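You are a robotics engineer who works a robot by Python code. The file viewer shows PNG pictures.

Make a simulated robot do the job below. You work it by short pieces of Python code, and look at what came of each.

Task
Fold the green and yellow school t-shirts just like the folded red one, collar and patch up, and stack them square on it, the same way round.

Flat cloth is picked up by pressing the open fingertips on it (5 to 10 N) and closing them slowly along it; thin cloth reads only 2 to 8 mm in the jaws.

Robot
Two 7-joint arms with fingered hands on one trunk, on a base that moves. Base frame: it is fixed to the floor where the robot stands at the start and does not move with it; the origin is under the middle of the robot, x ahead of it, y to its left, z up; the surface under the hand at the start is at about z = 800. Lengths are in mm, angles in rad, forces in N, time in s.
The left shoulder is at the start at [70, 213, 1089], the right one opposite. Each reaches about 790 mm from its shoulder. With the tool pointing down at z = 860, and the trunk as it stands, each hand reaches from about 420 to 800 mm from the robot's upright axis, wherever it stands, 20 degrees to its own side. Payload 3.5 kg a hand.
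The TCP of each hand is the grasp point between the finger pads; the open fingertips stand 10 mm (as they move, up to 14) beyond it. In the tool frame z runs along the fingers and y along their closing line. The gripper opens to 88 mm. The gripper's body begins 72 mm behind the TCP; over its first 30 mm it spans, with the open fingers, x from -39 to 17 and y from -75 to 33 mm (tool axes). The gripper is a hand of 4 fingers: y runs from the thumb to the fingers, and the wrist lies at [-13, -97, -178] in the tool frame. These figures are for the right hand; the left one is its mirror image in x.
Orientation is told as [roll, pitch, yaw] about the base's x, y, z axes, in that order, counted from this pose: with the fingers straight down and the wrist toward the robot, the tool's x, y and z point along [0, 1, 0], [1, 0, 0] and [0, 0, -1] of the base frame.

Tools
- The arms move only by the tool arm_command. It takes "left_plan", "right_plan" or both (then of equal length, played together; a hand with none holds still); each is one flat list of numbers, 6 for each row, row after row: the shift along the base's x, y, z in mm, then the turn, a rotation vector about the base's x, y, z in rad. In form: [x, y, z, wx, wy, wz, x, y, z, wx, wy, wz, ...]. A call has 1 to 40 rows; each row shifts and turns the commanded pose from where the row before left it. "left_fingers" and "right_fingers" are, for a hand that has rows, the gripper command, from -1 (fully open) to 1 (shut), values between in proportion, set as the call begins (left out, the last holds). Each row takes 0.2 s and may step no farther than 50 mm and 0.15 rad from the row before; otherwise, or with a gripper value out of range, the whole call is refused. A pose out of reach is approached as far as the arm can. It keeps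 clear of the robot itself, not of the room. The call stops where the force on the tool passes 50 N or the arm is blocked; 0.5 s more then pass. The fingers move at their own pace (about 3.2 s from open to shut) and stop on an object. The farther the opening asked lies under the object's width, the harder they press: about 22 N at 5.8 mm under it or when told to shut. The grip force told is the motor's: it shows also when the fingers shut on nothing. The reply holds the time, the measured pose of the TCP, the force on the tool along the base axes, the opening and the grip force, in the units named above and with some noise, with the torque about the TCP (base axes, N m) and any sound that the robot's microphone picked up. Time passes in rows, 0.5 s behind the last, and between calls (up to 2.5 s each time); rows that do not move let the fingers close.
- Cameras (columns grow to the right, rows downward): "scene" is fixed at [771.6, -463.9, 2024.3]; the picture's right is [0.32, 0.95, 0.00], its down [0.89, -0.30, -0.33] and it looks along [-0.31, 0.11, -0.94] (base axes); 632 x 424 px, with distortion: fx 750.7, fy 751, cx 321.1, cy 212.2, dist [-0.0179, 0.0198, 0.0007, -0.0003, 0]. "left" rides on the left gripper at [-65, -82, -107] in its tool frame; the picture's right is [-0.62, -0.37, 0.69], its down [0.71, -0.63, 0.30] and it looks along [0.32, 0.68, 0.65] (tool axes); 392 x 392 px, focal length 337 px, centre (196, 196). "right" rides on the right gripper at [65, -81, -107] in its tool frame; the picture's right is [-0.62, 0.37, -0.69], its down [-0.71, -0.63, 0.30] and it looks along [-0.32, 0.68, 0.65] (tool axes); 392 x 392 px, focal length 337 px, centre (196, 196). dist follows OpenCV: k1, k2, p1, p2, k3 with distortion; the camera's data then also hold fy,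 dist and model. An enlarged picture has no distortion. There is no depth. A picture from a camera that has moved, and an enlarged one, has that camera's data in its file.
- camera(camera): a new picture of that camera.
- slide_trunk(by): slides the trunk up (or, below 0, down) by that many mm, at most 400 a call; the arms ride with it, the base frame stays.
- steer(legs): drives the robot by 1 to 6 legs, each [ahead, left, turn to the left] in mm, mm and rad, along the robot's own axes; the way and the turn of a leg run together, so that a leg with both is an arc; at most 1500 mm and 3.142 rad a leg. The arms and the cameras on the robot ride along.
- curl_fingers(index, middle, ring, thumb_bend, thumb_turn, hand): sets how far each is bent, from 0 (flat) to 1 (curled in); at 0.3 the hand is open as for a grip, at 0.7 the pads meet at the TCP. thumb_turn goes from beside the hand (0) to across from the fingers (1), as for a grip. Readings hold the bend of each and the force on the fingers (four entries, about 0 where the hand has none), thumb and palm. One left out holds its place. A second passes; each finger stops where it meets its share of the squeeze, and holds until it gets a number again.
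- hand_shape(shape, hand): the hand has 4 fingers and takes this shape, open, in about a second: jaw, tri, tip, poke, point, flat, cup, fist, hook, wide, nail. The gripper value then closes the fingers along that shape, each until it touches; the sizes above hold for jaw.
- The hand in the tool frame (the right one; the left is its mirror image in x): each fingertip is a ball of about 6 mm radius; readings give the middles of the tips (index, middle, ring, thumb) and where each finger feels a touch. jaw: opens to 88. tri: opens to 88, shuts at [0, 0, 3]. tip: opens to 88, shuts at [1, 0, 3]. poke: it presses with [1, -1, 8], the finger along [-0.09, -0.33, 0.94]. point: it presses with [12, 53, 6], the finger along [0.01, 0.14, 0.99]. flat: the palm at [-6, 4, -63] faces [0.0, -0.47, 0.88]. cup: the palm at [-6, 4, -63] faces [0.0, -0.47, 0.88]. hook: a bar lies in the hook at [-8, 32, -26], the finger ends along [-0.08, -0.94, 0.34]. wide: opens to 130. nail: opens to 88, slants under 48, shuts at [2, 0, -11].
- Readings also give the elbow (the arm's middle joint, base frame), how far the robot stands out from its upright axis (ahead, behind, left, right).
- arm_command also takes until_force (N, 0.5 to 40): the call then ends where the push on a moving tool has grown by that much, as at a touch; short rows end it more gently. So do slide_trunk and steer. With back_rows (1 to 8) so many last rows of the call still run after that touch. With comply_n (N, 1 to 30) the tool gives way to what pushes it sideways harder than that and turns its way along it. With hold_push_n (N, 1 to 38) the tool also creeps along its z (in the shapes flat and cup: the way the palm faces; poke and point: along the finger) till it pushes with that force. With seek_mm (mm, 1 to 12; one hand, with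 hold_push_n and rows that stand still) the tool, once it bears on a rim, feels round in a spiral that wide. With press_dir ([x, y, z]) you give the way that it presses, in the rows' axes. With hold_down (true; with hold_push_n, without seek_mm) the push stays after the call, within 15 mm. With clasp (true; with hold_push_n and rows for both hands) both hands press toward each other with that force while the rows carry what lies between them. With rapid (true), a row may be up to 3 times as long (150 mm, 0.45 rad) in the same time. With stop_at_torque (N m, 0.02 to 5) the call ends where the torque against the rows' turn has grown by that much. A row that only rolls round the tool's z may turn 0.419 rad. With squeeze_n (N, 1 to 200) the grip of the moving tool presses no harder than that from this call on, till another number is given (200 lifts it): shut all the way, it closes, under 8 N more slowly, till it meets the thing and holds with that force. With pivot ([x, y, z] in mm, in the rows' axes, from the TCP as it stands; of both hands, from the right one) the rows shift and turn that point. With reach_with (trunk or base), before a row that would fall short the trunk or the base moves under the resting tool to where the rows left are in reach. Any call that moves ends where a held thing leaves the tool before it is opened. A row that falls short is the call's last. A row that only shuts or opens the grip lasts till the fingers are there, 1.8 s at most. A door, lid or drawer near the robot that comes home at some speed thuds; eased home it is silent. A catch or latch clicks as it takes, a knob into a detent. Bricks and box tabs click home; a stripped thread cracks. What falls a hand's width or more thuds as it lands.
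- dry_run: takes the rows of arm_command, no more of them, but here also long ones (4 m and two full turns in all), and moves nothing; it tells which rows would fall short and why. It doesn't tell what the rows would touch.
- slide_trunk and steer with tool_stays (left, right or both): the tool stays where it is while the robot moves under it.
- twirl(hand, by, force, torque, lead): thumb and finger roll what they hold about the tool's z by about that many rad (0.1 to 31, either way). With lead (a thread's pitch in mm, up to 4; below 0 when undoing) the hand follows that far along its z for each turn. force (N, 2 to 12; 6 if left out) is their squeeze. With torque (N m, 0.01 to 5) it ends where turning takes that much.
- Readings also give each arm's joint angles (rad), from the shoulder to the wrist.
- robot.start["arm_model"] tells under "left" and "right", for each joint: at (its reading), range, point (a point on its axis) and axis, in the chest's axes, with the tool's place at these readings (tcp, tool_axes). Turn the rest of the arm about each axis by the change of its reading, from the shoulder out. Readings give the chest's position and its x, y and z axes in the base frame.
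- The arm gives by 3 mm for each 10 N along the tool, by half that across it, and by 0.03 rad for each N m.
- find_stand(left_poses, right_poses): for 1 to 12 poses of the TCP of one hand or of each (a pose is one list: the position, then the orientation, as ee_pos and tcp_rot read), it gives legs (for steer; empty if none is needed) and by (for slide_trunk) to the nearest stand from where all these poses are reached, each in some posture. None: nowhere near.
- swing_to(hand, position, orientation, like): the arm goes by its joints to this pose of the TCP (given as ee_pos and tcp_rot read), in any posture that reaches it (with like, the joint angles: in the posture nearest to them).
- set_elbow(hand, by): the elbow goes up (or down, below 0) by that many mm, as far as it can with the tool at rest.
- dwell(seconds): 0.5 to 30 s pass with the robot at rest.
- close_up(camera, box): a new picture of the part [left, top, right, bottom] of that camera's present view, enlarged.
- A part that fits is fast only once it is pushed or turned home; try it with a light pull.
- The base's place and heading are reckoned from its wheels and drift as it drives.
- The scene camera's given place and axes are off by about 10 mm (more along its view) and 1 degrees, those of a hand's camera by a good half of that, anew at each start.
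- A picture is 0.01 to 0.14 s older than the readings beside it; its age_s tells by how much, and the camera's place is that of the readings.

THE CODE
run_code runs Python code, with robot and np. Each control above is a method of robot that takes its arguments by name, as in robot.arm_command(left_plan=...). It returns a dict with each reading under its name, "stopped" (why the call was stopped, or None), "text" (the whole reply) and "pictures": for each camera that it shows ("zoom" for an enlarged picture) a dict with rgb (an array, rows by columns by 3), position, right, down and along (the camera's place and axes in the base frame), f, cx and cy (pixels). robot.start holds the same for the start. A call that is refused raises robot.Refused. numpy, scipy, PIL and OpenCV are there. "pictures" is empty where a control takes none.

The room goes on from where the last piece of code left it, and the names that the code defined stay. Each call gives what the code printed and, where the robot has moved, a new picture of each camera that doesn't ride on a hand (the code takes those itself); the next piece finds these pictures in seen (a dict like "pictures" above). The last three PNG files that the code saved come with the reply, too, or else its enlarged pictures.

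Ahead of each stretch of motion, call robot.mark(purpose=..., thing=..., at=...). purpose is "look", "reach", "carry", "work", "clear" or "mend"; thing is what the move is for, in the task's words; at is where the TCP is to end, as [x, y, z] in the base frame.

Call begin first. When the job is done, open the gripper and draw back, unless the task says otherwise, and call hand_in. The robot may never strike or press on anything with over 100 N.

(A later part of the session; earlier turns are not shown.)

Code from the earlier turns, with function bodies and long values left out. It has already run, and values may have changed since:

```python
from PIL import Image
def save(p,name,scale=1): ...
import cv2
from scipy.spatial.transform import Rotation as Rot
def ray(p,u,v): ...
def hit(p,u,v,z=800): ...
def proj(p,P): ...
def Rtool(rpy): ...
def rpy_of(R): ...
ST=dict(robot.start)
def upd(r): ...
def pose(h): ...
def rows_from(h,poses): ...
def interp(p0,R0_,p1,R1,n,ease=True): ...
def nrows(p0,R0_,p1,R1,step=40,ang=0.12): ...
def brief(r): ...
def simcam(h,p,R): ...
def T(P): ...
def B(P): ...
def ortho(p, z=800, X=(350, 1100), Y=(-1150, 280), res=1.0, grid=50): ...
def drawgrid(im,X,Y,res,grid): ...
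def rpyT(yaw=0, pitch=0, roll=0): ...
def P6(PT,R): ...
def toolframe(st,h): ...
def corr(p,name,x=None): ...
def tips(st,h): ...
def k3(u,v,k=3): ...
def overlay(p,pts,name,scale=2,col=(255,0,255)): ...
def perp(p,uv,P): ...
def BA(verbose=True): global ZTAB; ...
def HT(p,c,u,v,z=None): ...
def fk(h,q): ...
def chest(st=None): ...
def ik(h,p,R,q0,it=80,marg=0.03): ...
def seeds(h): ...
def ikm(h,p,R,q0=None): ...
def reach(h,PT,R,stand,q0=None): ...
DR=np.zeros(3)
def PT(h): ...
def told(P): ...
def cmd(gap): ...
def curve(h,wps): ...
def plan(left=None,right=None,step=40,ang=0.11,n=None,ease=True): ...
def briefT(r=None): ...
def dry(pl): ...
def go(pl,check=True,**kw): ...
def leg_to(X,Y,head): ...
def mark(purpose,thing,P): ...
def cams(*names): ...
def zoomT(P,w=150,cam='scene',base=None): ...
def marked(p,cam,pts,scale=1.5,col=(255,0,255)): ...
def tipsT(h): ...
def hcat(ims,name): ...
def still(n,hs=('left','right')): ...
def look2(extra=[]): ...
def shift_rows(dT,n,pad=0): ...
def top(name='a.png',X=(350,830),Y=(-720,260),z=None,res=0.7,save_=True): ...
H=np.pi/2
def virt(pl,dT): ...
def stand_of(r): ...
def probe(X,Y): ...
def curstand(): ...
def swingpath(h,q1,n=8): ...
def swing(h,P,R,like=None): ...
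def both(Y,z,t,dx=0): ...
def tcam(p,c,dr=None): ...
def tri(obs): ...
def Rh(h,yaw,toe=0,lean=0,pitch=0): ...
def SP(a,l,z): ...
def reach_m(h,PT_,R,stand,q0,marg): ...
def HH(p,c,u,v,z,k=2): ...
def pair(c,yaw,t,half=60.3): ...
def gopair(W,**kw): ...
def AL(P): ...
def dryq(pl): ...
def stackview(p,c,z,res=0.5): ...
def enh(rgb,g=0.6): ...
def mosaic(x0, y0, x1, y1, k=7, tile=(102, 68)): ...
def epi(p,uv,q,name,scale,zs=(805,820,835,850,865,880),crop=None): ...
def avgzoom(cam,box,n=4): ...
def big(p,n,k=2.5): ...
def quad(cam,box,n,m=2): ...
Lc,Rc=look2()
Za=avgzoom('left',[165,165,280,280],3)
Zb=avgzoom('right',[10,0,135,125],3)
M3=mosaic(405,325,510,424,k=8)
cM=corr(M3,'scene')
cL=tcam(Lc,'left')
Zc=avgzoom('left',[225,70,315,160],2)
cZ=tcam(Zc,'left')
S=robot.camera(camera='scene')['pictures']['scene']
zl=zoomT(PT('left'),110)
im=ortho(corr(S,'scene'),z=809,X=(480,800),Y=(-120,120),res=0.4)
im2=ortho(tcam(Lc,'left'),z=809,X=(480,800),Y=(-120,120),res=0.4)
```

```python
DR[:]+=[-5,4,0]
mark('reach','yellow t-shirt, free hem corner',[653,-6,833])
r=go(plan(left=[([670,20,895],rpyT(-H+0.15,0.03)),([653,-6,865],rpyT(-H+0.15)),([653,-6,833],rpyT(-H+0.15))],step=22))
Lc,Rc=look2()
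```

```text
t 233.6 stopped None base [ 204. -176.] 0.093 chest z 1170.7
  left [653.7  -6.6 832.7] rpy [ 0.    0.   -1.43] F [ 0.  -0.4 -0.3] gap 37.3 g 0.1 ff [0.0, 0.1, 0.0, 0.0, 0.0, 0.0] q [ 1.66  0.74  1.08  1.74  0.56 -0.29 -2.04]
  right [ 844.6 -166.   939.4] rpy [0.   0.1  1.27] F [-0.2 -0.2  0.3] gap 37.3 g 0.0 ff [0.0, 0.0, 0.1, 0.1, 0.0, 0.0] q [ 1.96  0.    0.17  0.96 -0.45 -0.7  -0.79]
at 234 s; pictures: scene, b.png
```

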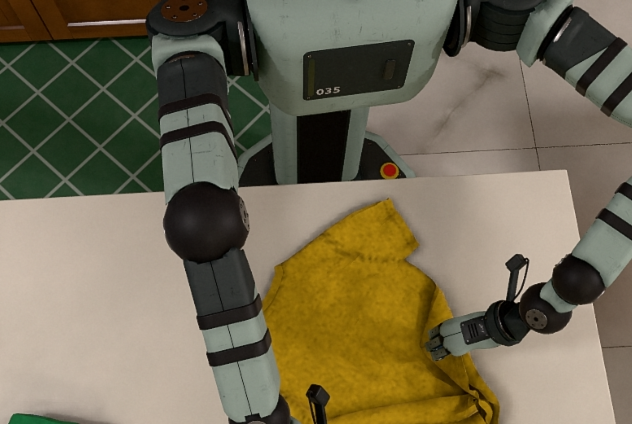

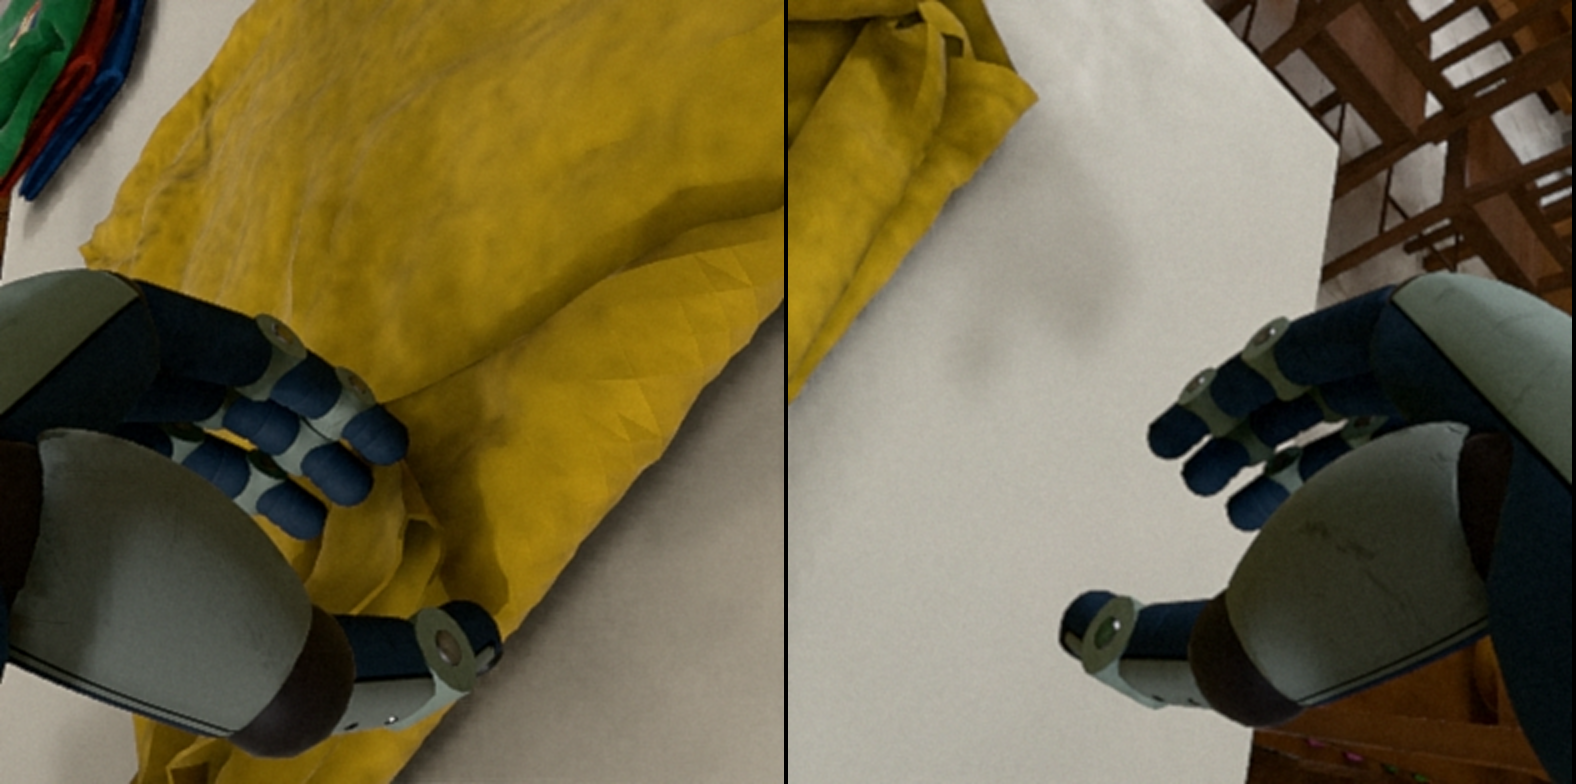

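```python
r=go(plan(left=[([657,-6,827],None)],n=2),check=False)
r=go(still(8,('left',)),check=False,left_fingers=1)
Lc,Rc=cams('left','right');hcat([marked(Lc,'left',[],2),marked(Rc,'right',[],2)],'c.png')
mark('work','yellow t-shirt, pull the hem corner out',[650,135,850])
r=go(plan(left=[([655,15,865],None),([650,80,875],None),([650,135,850],rpyT(-H-0.1))],step=20))
Lc,Rc=look2();S=top()
```

```text
t 234.5 stopped None base [ 204. -176.] 0.093 chest z 1170.6
  left [656.6  -6.1 827.6] rpy [ 0.    0.   -1.43] F [-0.2  0.2 -0.3] gap 37.3 g 0.0 ff [0.0, 0.1, 0.0, 0.1, 0.1, 0.0] q [ 1.64  0.73  1.07  1.72  0.56 -0.29 -2.05]
  right [ 844.7 -166.1  939.4] rpy [0.   0.1  1.27] F [-0.2  0.   0.1] gap 37.3 g 0.0 ff [0.1, 0.1, 0.0, 0.1, 0.1, 0.1] q [ 1.96  0.    0.17  0.96 -0.45 -0.7  -0.79]
t 239.0 stopped None base [ 204. -176.] 0.093 chest z 1170.6
  left [656.3  -6.4 827.9] rpy [ 0.    0.   -1.43] F [0. 0. 0.] gap 0.0 g 22.5 ff [0.0, 0.0, 0.0, 0.0, 0.1, 0.0] q [ 1.64  0.73  1.07  1.72  0.56 -0.29 -2.05]
  right [ 844.7 -166.   939.4] rpy [0.   0.1  1.27] F [-0.2 -0.1  0.4] gap 37.3 g 0.1 ff [0.1, 0.0, 0.1, 0.0, 0.0, 0.0] q [ 1.96  0.    0.17  0.96 -0.45 -0.7  -0.79]
t 241.4 stopped None base [ 204. -176.] 0.093 chest z 1169.8
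  left [649.9 135.6 849.6] rpy [ 0.   -0.   -1.67] F [ 0.4 -0.4 -0.4] gap 0.0 g 21.8 ff [0.1, 0.0, 0.0, 0.0, 0.1, 0.0] q [ 1.83  0.86  0.85  1.48  0.7  -0.77 -2.55]
  right [ 844.8 -165.9  939.3] rpy [0.   0.1  1.27] F [-0.4 -0.   0.1] gap 37.3 g 0.1 ff [0.0, 0.0, 0.1, 0.0, 0.0, 0.0] q [ 1.96  0.    0.17  0.96 -0.45 -0.7  -0.79]
at 242 s; pictures: scene, c.png, b.png, a.png
```

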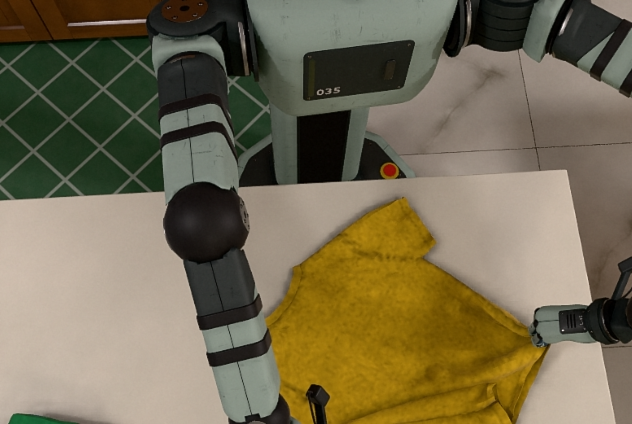

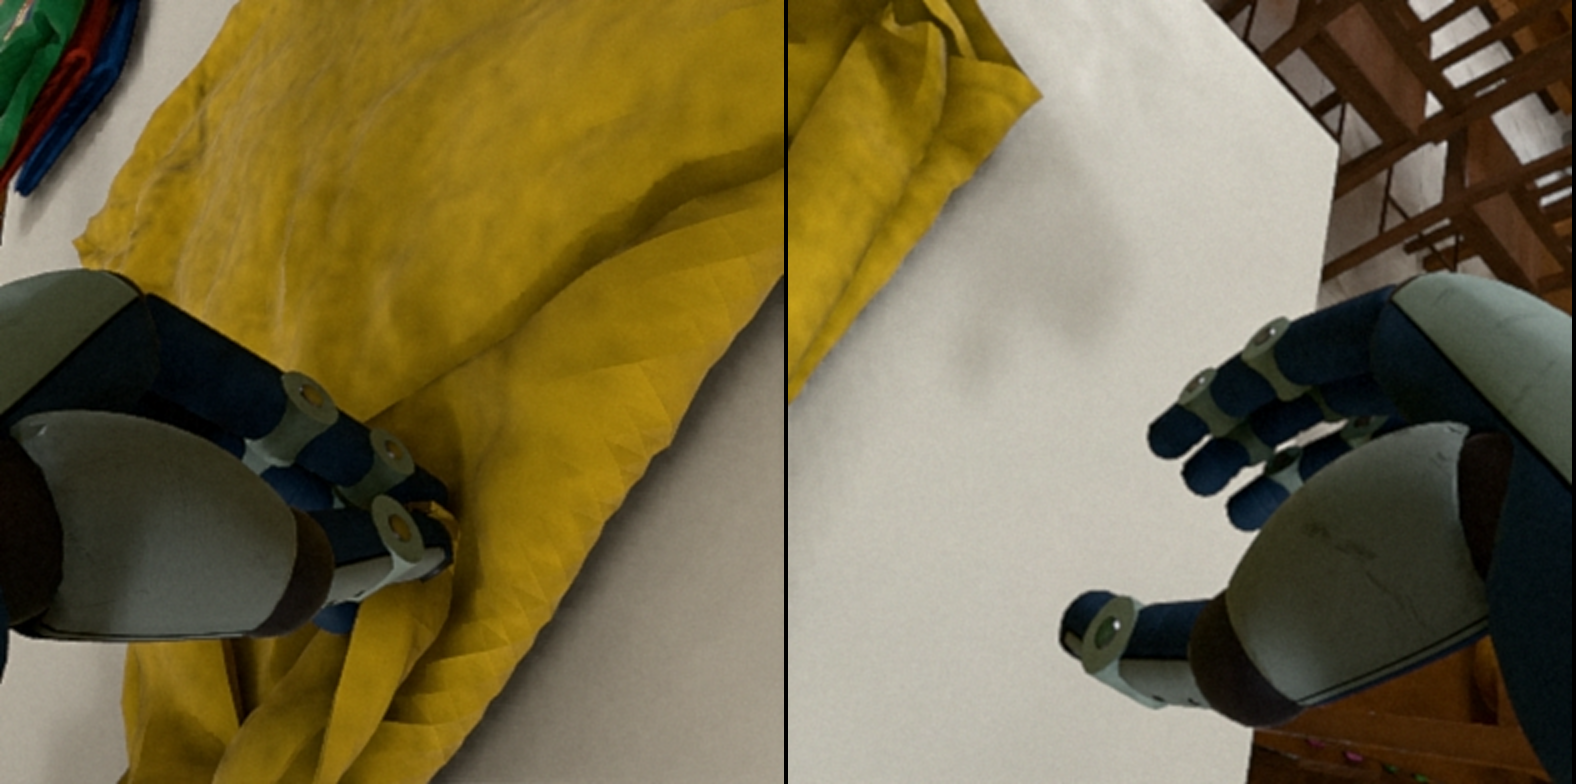

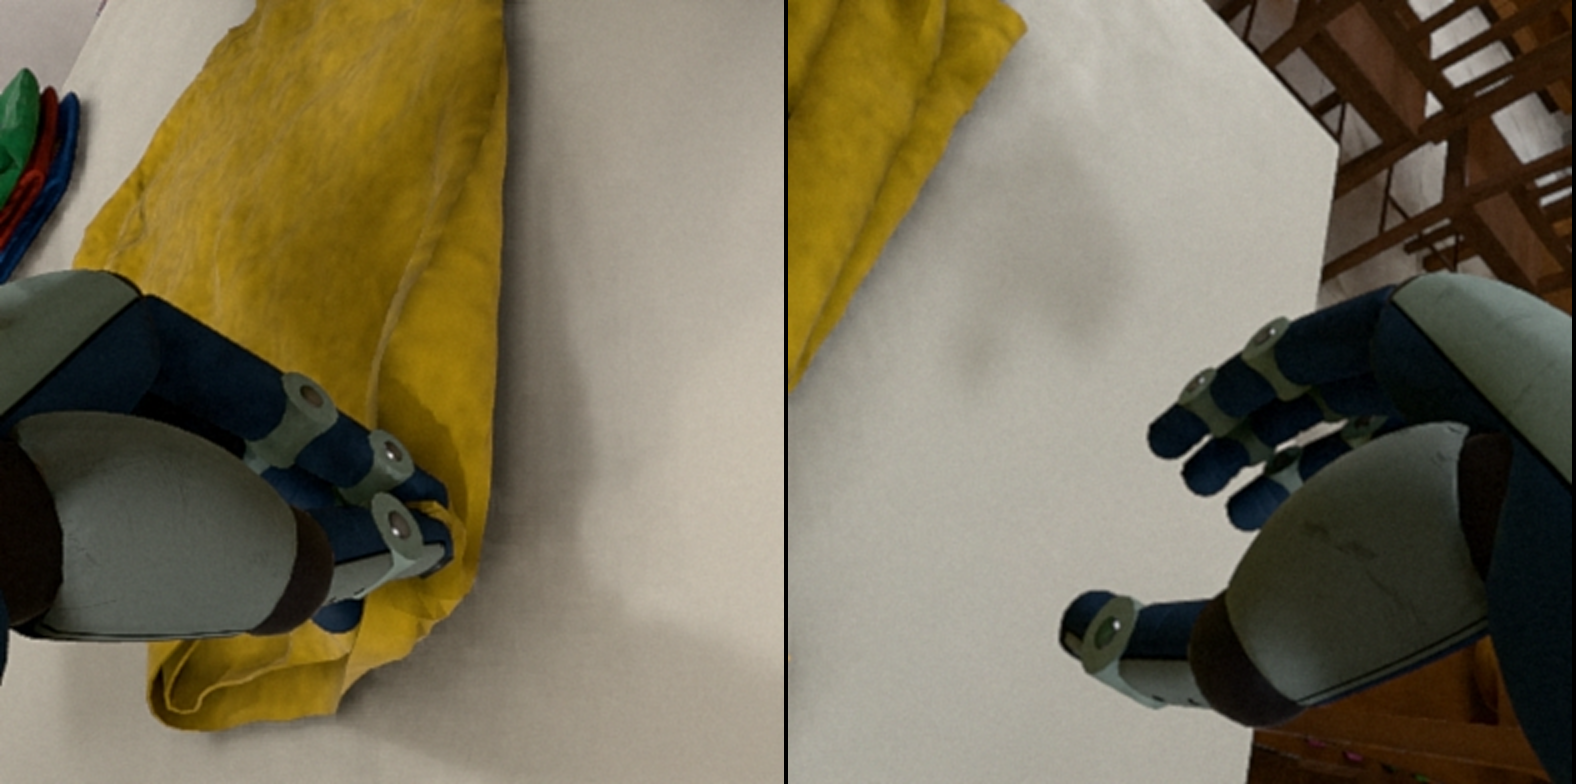

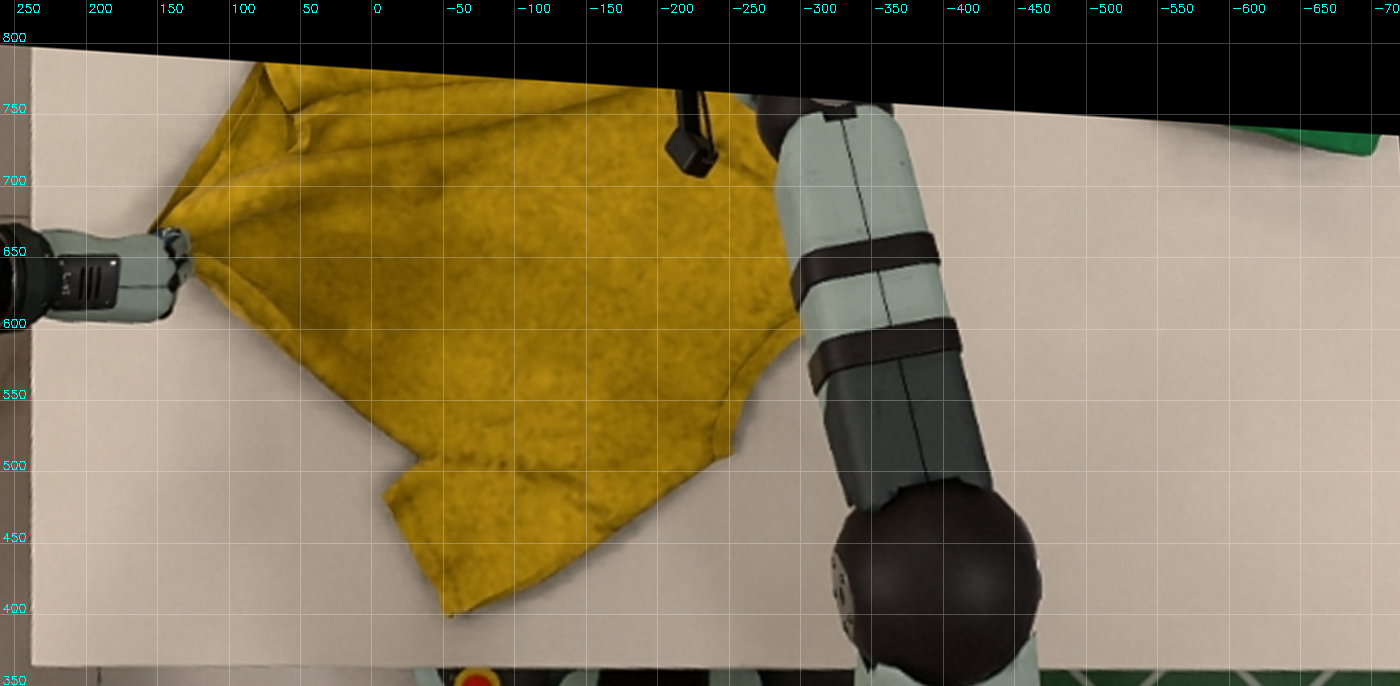

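```python
briefT()
look2()
```

```text
t 241.4 stopped None base [ 204. -176.] 0.093 chest z 1169.8
  left [649.9 135.6 849.6] rpy [ 0.   -0.   -1.67] F [ 0.4 -0.4 -0.4] gap 0.0 g 21.8 ff [0.1, 0.0, 0.0, 0.0, 0.1, 0.0] q [ 1.83  0.86  0.85  1.48  0.7  -0.77 -2.55]
  right [ 844.8 -165.9  939.3] rpy [0.   0.1  1.27] F [-0.4 -0.   0.1] gap 37.3 g 0.1 ff [0.0, 0.0, 0.1, 0.0, 0.0, 0.0] q [ 1.96  0.    0.17  0.96 -0.45 -0.7  -0.79]
at 242 s; pictures: b.png
```

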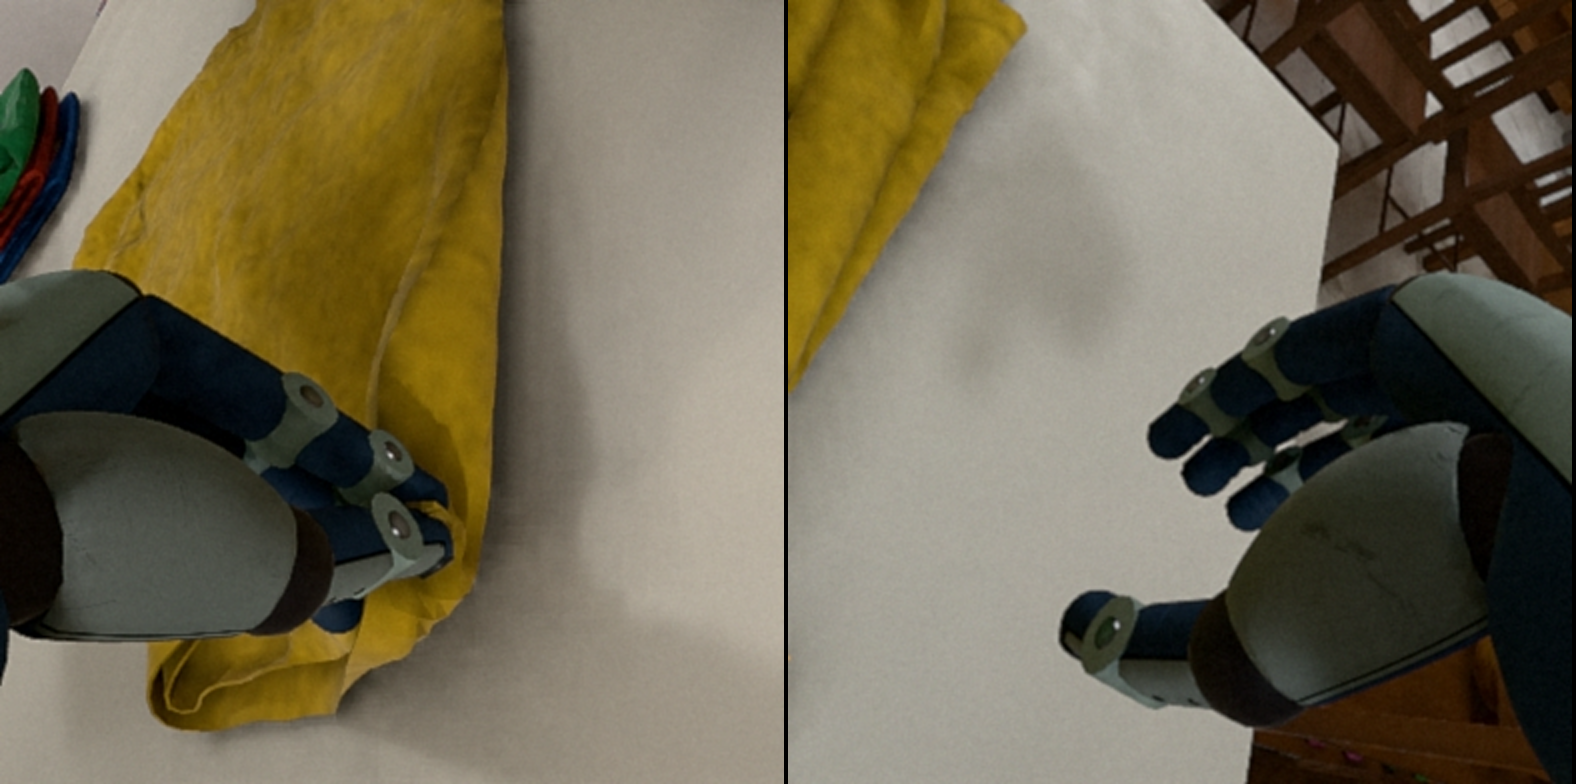

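```python
r=robot.camera(camera='scene')
from PIL import Image
im=Image.fromarray(r['pictures']['scene']['rgb']); im=im.resize((im.width*2,im.height*2),Image.LANCZOS); im.save('c.png')
x=top()
print(type(x))
```

```text
<class 'dict'>
at 242 s; pictures: c.png, a.png
```

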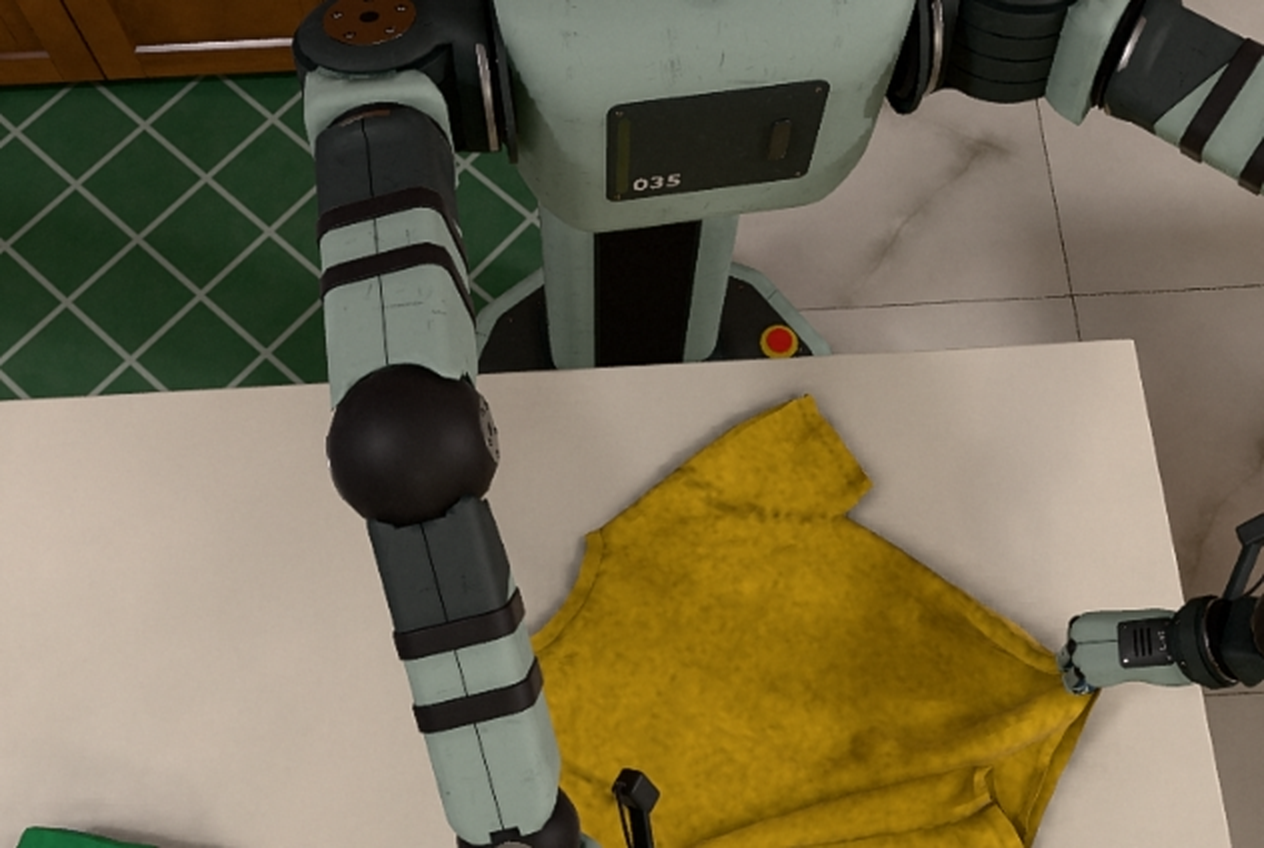

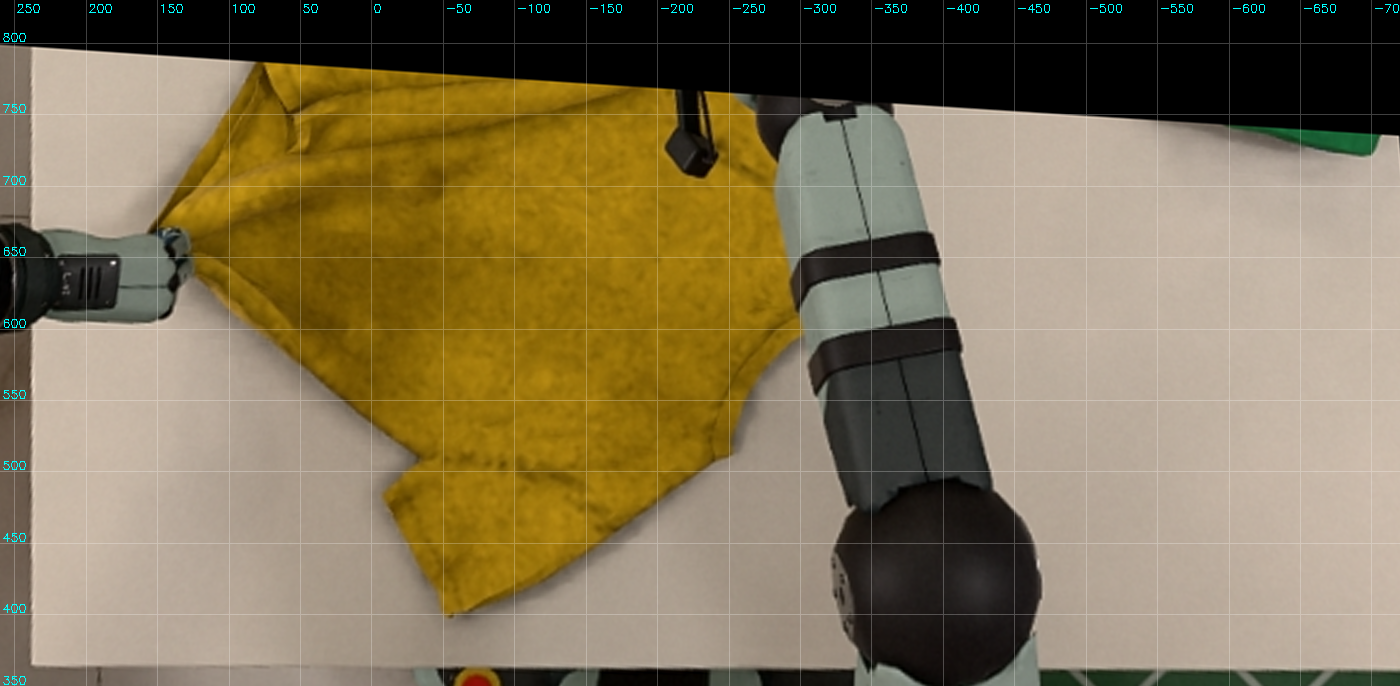

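```python
zs=avgzoom('scene',[450,350,560,424],4)
zl=avgzoom('left',[60,260,250,392],4)
print(zs['rgb'].shape,zl['rgb'].shape)
def e2(a,k):
    a=a.astype(np.float32); g=a.mean(2,keepdims=True)
    b=cv2.GaussianBlur(a,(0,0),15); a=np.clip(a+1.2*(a-b),0,255)
    a=np.clip(a*1.3,0,255).astype(np.uint8)
    return cv2.resize(a,None,fx=k,fy=k,interpolation=cv2.INTER_CUBIC)
Image.fromarray(e2(zs['rgb'],2)).save('a.png'); Image.fromarray(e2(zl['rgb'],3)).save('b.png')
```

```text
(421, 632, 3) (392, 392, 3)
at 242 s; pictures: a.png, b.png
```

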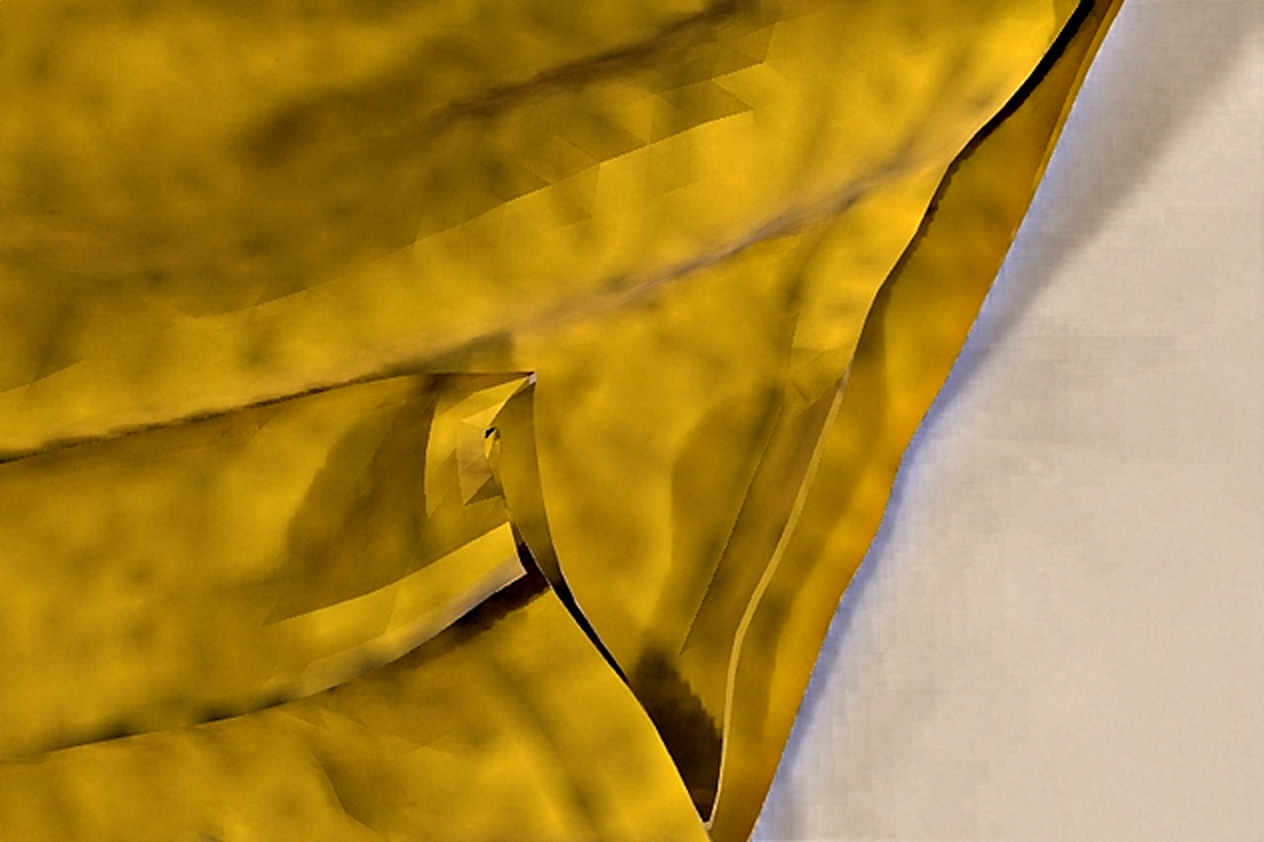

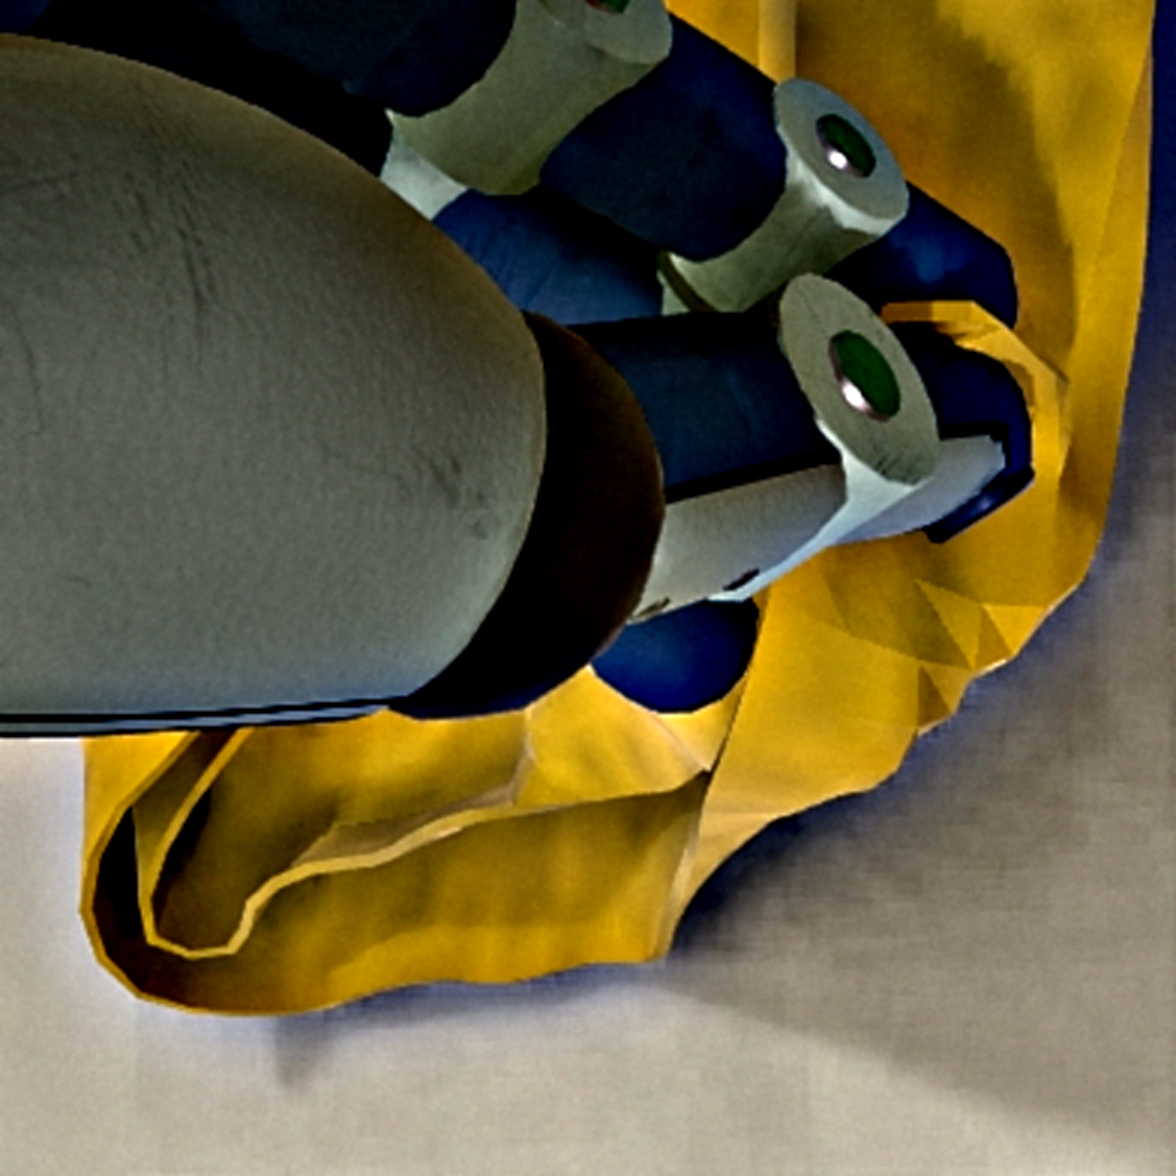

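```python
print({k:v for k,v in ST.items() if 'stand' in k or 'out' in k})
for z in (815,825,835): print(z,HH(zs,'scene',535,376,z).round(),HH(zs,'scene',520,550,z).round(),HH(zs,'scene',710,825,z).round())
print(tri([(tcam(zs,'scene'),k3(710,825,2)),(tcam(zl,'left'),k3(180,950,3))]))
```

```text
{'stands out': [700.0, 260.0, 510.0, 260.0], "right joints allow a turn about the tool's z of": [1.745, -0.175], "left joints allow a turn about the tool's z of": [1.92, -5.934], 'left hand out of reach, approached as far as the arm can': 'row 1'}
815 [725.  59. 815.] [748.  53. 815.] [786.  74. 815.]
825 [726.  56. 825.] [749.  51. 825.] [787.  71. 825.]
835 [727.  54. 835.] [750.  49. 835.] [787.  69. 835.]
(array([787. ,  76.3, 812.1]), [1.9, 1.8])
at 242 s; pictures: none, as the robot has not moved
```

```python
import itertools,time
YA=np.radians(56);uA=np.array([np.cos(YA),np.sin(YA),0]);wA=np.array([np.sin(YA),-np.cos(YA),0]);N0=np.array([554,-277,0.])
def YP(u,w,z): return N0+u*uA+w*wA+np.array([0,0,z])
WY=YA-H
far={'left':[((735,45,822),rpyT(-0.3)),(YP(430,150,835),rpyT(WY,-0.2)),(YP(430,15,835),rpyT(WY,-0.55))],
     'right':[((800,-300,814),rpyT(WY)),(YP(100,245,830),rpyT(WY)),(YP(100,-70,835),rpyT(WY,-0.45))]}
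def score(st,job,marg=0.05):
    out=[]
    for h,ps in job.items():
        q=None
        for P,R in ps:
            r=reach(h,np.array(P,float),R,st,q);q=r[0];out.append(round(float(r[1]),0))
    return out
t=time.time()
for st in [(204,-176,0.093,1170),(204,-176,-0.2,1170),(200,-20,-0.35,1170),(230,-20,-0.35,1170),(200,40,-0.35,1170),(200,-20,-0.35,1120),(200,-60,-0.2,1120),(160,-20,-0.35,1090),(200,-20,-0.2,1170),(230,20,-0.5,1170)]:
    print(st,score(st,far))
print(time.time()-t)
```

```text
(204, -176, 0.093, 1170) [0.0, 3.0, 0.0, 0.0, 0.0, 88.0]
(204, -176, -0.2, 1170) [0.0, 0.0, 0.0, 0.0, 0.0, 78.0]
(200, -20, -0.35, 1170) [0.0, 0.0, 0.0, 0.0, 0.0, 61.0]
(230, -20, -0.35, 1170) [0.0, 0.0, 0.0, 0.0, 0.0, 29.0]
(200, 40, -0.35, 1170) [0.0, 0.0, 0.0, 0.0, 0.0, 44.0]
(200, -20, -0.35, 1120) [0.0, 0.0, 0.0, 0.0, 0.0, 56.0]
(200, -60, -0.2, 1120) [0.0, 0.0, 0.0, 0.0, 0.0, 64.0]
(160, -20, -0.35, 1090) [0.0, 0.0, 0.0, 0.0, 0.0, 39.0]
(200, -20, -0.2, 1170) [0.0, 0.0, 0.0, 0.0, 0.0, 59.0]
(230, 20, -0.5, 1170) [0.0, 0.0, 0.0, 0.0, 0.0, 25.0]
0.825528621673584
at 242 s; pictures: none, as the robot has not moved
```

```python
res=[]
for X,Y,hd,cz in itertools.product((120,150,180,210),(-100,-40,20,80),(-0.1,-0.3,-0.5),(1130,1170,1210)):
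    st=(X,Y,hd,cz)
    jl={'left':far['left']}
    sl=score(st,jl)
    if max(sl)>1: continue
    for yw in (WY,0.0,0.5):
        Rt=Rot.from_rotvec(B(uA)*-0.4).as_matrix()
        jr={'right':[((800,-300,814),rpyT(yw)),(YP(100,245,830),rpyT(yw)),(YP(100,-70,835),Rt@rpyT(yw))]}
        s=score(st,jr)
        if max(s)<8: res.append((st,round(yw,2),s))
print(T(Rt@rpyT(0)[:,2]),wA)
for r in res: print(r)
```

```text
[ 0.32284244 -0.21775997 -0.92106099] [ 0.82903757 -0.5591929   0.        ]
((150, -100, -0.3, 1130), 0.5, [0.0, 6.0, 0.0])
((150, -40, -0.3, 1130), 0.0, [0.0, 0.0, 4.0])
((150, -40, -0.3, 1170), 0.0, [0.0, 1.0, 6.0])
((150, 20, -0.3, 1130), np.float64(-0.59), [0.0, 1.0, 0.0])
((150, 20, -0.3, 1130), 0.0, [0.0, 2.0, 0.0])
((180, -100, -0.1, 1130), 0.5, [0.0, 0.0, 0.0])
((180, -100, -0.1, 1170), 0.5, [0.0, 0.0, 0.0])
((180, -100, -0.1, 1210), 0.5, [0.0, 0.0, 0.0])
((180, -100, -0.3, 1130), 0.5, [0.0, 0.0, 0.0])
((180, -100, -0.3, 1170), 0.5, [0.0, 0.0, 0.0])
((180, -100, -0.3, 1210), 0.5, [0.0, 0.0, 0.0])
((180, -100, -0.5, 1130), 0.0, [5.0, 7.0, 0.0])
((180, -40, -0.1, 1130), 0.5, [0.0, 0.0, 0.0])
((180, -40, -0.1, 1170), 0.5, [0.0, 0.0, 0.0])
((180, -40, -0.3, 1130), 0.5, [0.0, 0.0, 0.0])
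((180, -40, -0.3, 1170), 0.5, [0.0, 0.0, 0.0])
((180, -40, -0.5, 1130), np.float64(-0.59), [1.0, 7.0, 6.0])
((180, 20, -0.1, 1130), 0.5, [0.0, 0.0, 3.0])
((180, 20, -0.3, 1130), 0.0, [0.0, 0.0, 6.0])
((180, 20, -0.3, 1130), 0.5, [0.0, 3.0, 0.0])
((180, 20, -0.3, 1210), 0.0, [0.0, 0.0, 7.0])
((180, 80, -0.3, 1130), 0.0, [0.0, 0.0, 0.0])
((180, 80, -0.3, 1170), 0.0, [0.0, 1.0, 0.0])
((210, -100, -0.3, 1130), 0.5, [0.0, 0.0, 1.0])
((210, -100, -0.3, 1170), 0.5, [0.0, 0.0, 1.0])
((210, -100, -0.3, 1210), 0.5, [0.0, 0.0, 0.0])
((210, -100, -0.5, 1130), 0.0, [0.0, 0.0, 0.0])
((210, -100, -0.5, 1130), 0.5, [0.0, 0.0, 0.0])
((210, -100, -0.5, 1170), 0.0, [0.0, 0.0, 0.0])
((210, -100, -0.5, 1170), 0.5, [0.0, 1.0, 0.0])
((210, -100, -0.5, 1210), np.float64(-0.59), [3.0, 4.0, 3.0])
((210, -100, -0.5, 1210), 0.0, [0.0, 0.0, 0.0])
((210, -40, -0.1, 1170), 0.5, [0.0, 0.0, 0.0])
((210, -40, -0.1, 1210), 0.0, [0.0, 0.0, 0.0])
((210, -40, -0.1, 1210), 0.5, [0.0, 0.0, 0.0])
((210, -40, -0.3, 1130), 0.5, [0.0, 0.0, 0.0])
((210, -40, -0.3, 1170), 0.5, [0.0, 0.0, 0.0])
((210, -40, -0.3, 1210), 0.5, [0.0, 0.0, 0.0])
((210, -40, -0.5, 1130), 0.5, [0.0, 1.0, 0.0])
((210, -40, -0.5, 1170), np.float64(-0.59), [0.0, 0.0, 6.0])
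((210, -40, -0.5, 1210), np.float64(-0.59), [0.0, 2.0, 0.0])
((210, 20, -0.1, 1170), 0.0, [0.0, 0.0, 0.0])
((210, 20, -0.1, 1170), 0.5, [0.0, 0.0, 0.0])
((210, 20, -0.1, 1210), 0.0, [0.0, 0.0, 0.0])
((210, 20, -0.1, 1210), 0.5, [0.0, 0.0, 0.0])
((210, 20, -0.3, 1130), 0.5, [0.0, 0.0, 0.0])
((210, 20, -0.3, 1170), 0.0, [0.0, 0.0, 0.0])
((210, 20, -0.3, 1170), 0.5, [0.0, 0.0, 0.0])
((210, 20, -0.3, 1210), np.float64(-0.59), [0.0, 0.0, 0.0])
((210, 20, -0.3, 1210), 0.0, [0.0, 0.0, 0.0])
((210, 20, -0.3, 1210), 0.5, [0.0, 0.0, 0.0])
((210, 20, -0.5, 1130), 0.0, [0.0, 0.0, 7.0])
((210, 20, -0.5, 1170), 0.0, [0.0, 0.0, 7.0])
((210, 80, -0.1, 1170), 0.0, [0.0, 0.0, 0.0])
((210, 80, -0.1, 1170), 0.5, [0.0, 0.0, 0.0])
((210, 80, -0.3, 1130), 0.0, [0.0, 0.0, 0.0])
((210, 80, -0.3, 1130), 0.5, [0.0, 0.0, 0.0])
((210, 80, -0.3, 1170), 0.0, [0.0, 0.0, 0.0])
((210, 80, -0.3, 1170), 0.5, [0.0, 7.0, 0.0])
((210, 80, -0.3, 1210), 0.0, [0.0, 0.0, 0.0])
((210, 80, -0.5, 1130), 0.0, [0.0, 6.0, 0.0])
at 242 s; pictures: none, as the robot has not moved
```

```python
mark('carry','yellow t-shirt',(656,148,823))
r=go(plan(left=[((656,148,823),rpyT(-1.67,-0.25))],step=15))
mark('clear','yellow t-shirt',(668,172,895))
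r=go({'left_plan':shift_rows((4,16,0),4,1)},check=False,left_fingers=cmd(32))
r=go(plan(left=[((663,172,850),rpyT(-1.6,-0.15)),((668,165,895),rpyT(-1.2,0))],step=30))
S=top()
print(leg_to(200,-15,-0.28))
```

```text
t 243.2 stopped None base [ 204. -176.] 0.093 chest z 1169.8
  left [656.3 147.5 823.2] rpy [-0.01 -0.24 -1.67] F [-0.7 -0.9 -0.8] gap 0.0 g 21.8 ff [0.1, 0.1, 0.1, 0.0, 0.0, 0.0] q [ 1.63  0.83  0.87  1.19  0.55 -1.09 -2.63]
  right [ 845.  -166.3  939.1] rpy [0.   0.1  1.27] F [-0.3 -0.2  0.5] gap 37.3 g 0.1 ff [0.0, 0.0, 0.0, 0.1, 0.1, 0.1] q [ 1.96  0.    0.17  0.96 -0.45 -0.7  -0.79]
t 244.7 stopped None base [ 204. -176.] 0.093 chest z 1169.8
  left [659.8 164.1 823.8] rpy [-0.01 -0.25 -1.67] F [ 0.1  0.  -0.5] gap 38.4 g 0.1 ff [0.0, 0.1, 0.1, 0.1, 0.0, 0.1] q [ 1.63  0.81  0.83  1.11  0.53 -1.16 -2.64]
  right [ 844.8 -166.1  939.2] rpy [0.   0.1  1.27] F [ 0.  -0.1  0.3] gap 37.3 g 0.0 ff [0.0, 0.0, 0.1, 0.1, 0.0, 0.0] q [ 1.96  0.    0.17  0.96 -0.45 -0.7  -0.79]
t 247.2 stopped None base [ 204. -176.] 0.093 chest z 1169.8
  left [667.4 164.6 894.9] rpy [ 0.01  0.   -1.2 ] F [ 0.1  0.1 -0.6] gap 33.4 g 0.0 ff [0.0, 0.1, 0.0, 0.0, 0.0, 0.1] q [ 1.92  1.07  0.96  1.62  0.72 -0.54 -2.16]
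  right [ 844.8 -166.1  939.1] rpy [0.   0.1  1.27] F [-0.3  0.   0.4] gap 37.3 g 0.2 ff [0.0, 0.0, 0.0, 0.0, 0.0, 0.1] q [ 1.96  0.    0.17  0.96 -0.45 -0.7  -0.79]
[-18.071923520462782, 159.9922253865986, -0.3732713633111154]
at 247 s; pictures: scene, a.png
```

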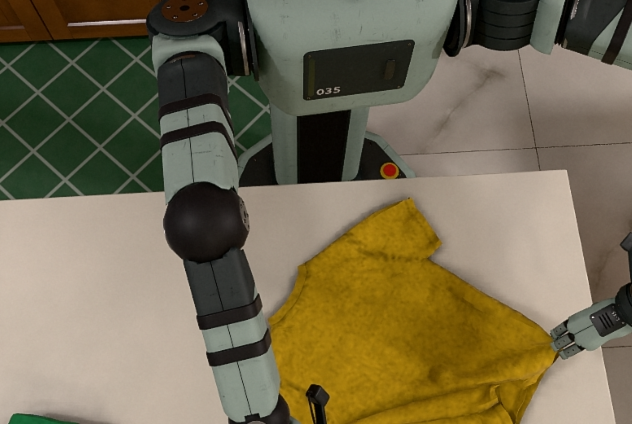

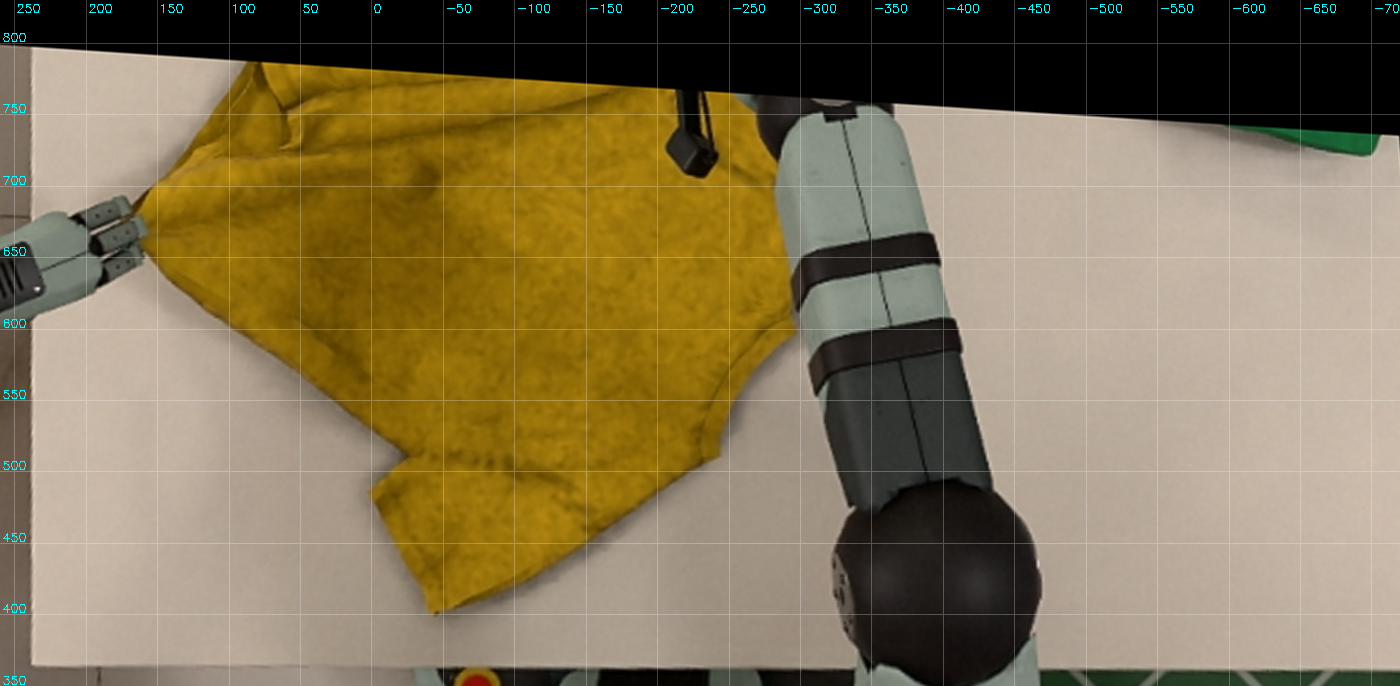

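```python
mark('reach','yellow t-shirt',(757,118,895))
r=upd(robot.steer(legs=[leg_to(200,-15,-0.28)]));briefT(r)
Lc,Rc=look2()
S=top()
```

```text
t 249.4 stopped None base [197. -20.] -0.275 chest z 1168.6
  left [756.2 132.4 892.4] rpy [ 0.    0.   -1.57] F [ 0.2 -0.1  0.1] gap 33.4 g 0.0 ff [0.0, 0.1, 0.1, 0.1, 0.1, 0.0] q [ 1.88  1.04  0.95  1.53  0.7  -0.6  -2.19]
  right [ 802.9 -238.5  937.5] rpy [0.   0.11 0.91] F [-0.1  0.2  0.6] gap 37.3 g 0.0 ff [0.0, 0.0, 0.0, 0.0, 0.1, 0.0] q [ 1.88 -0.02  0.2   0.81 -0.42 -0.78 -0.78]
at 250 s; pictures: scene, b.png, a.png
```

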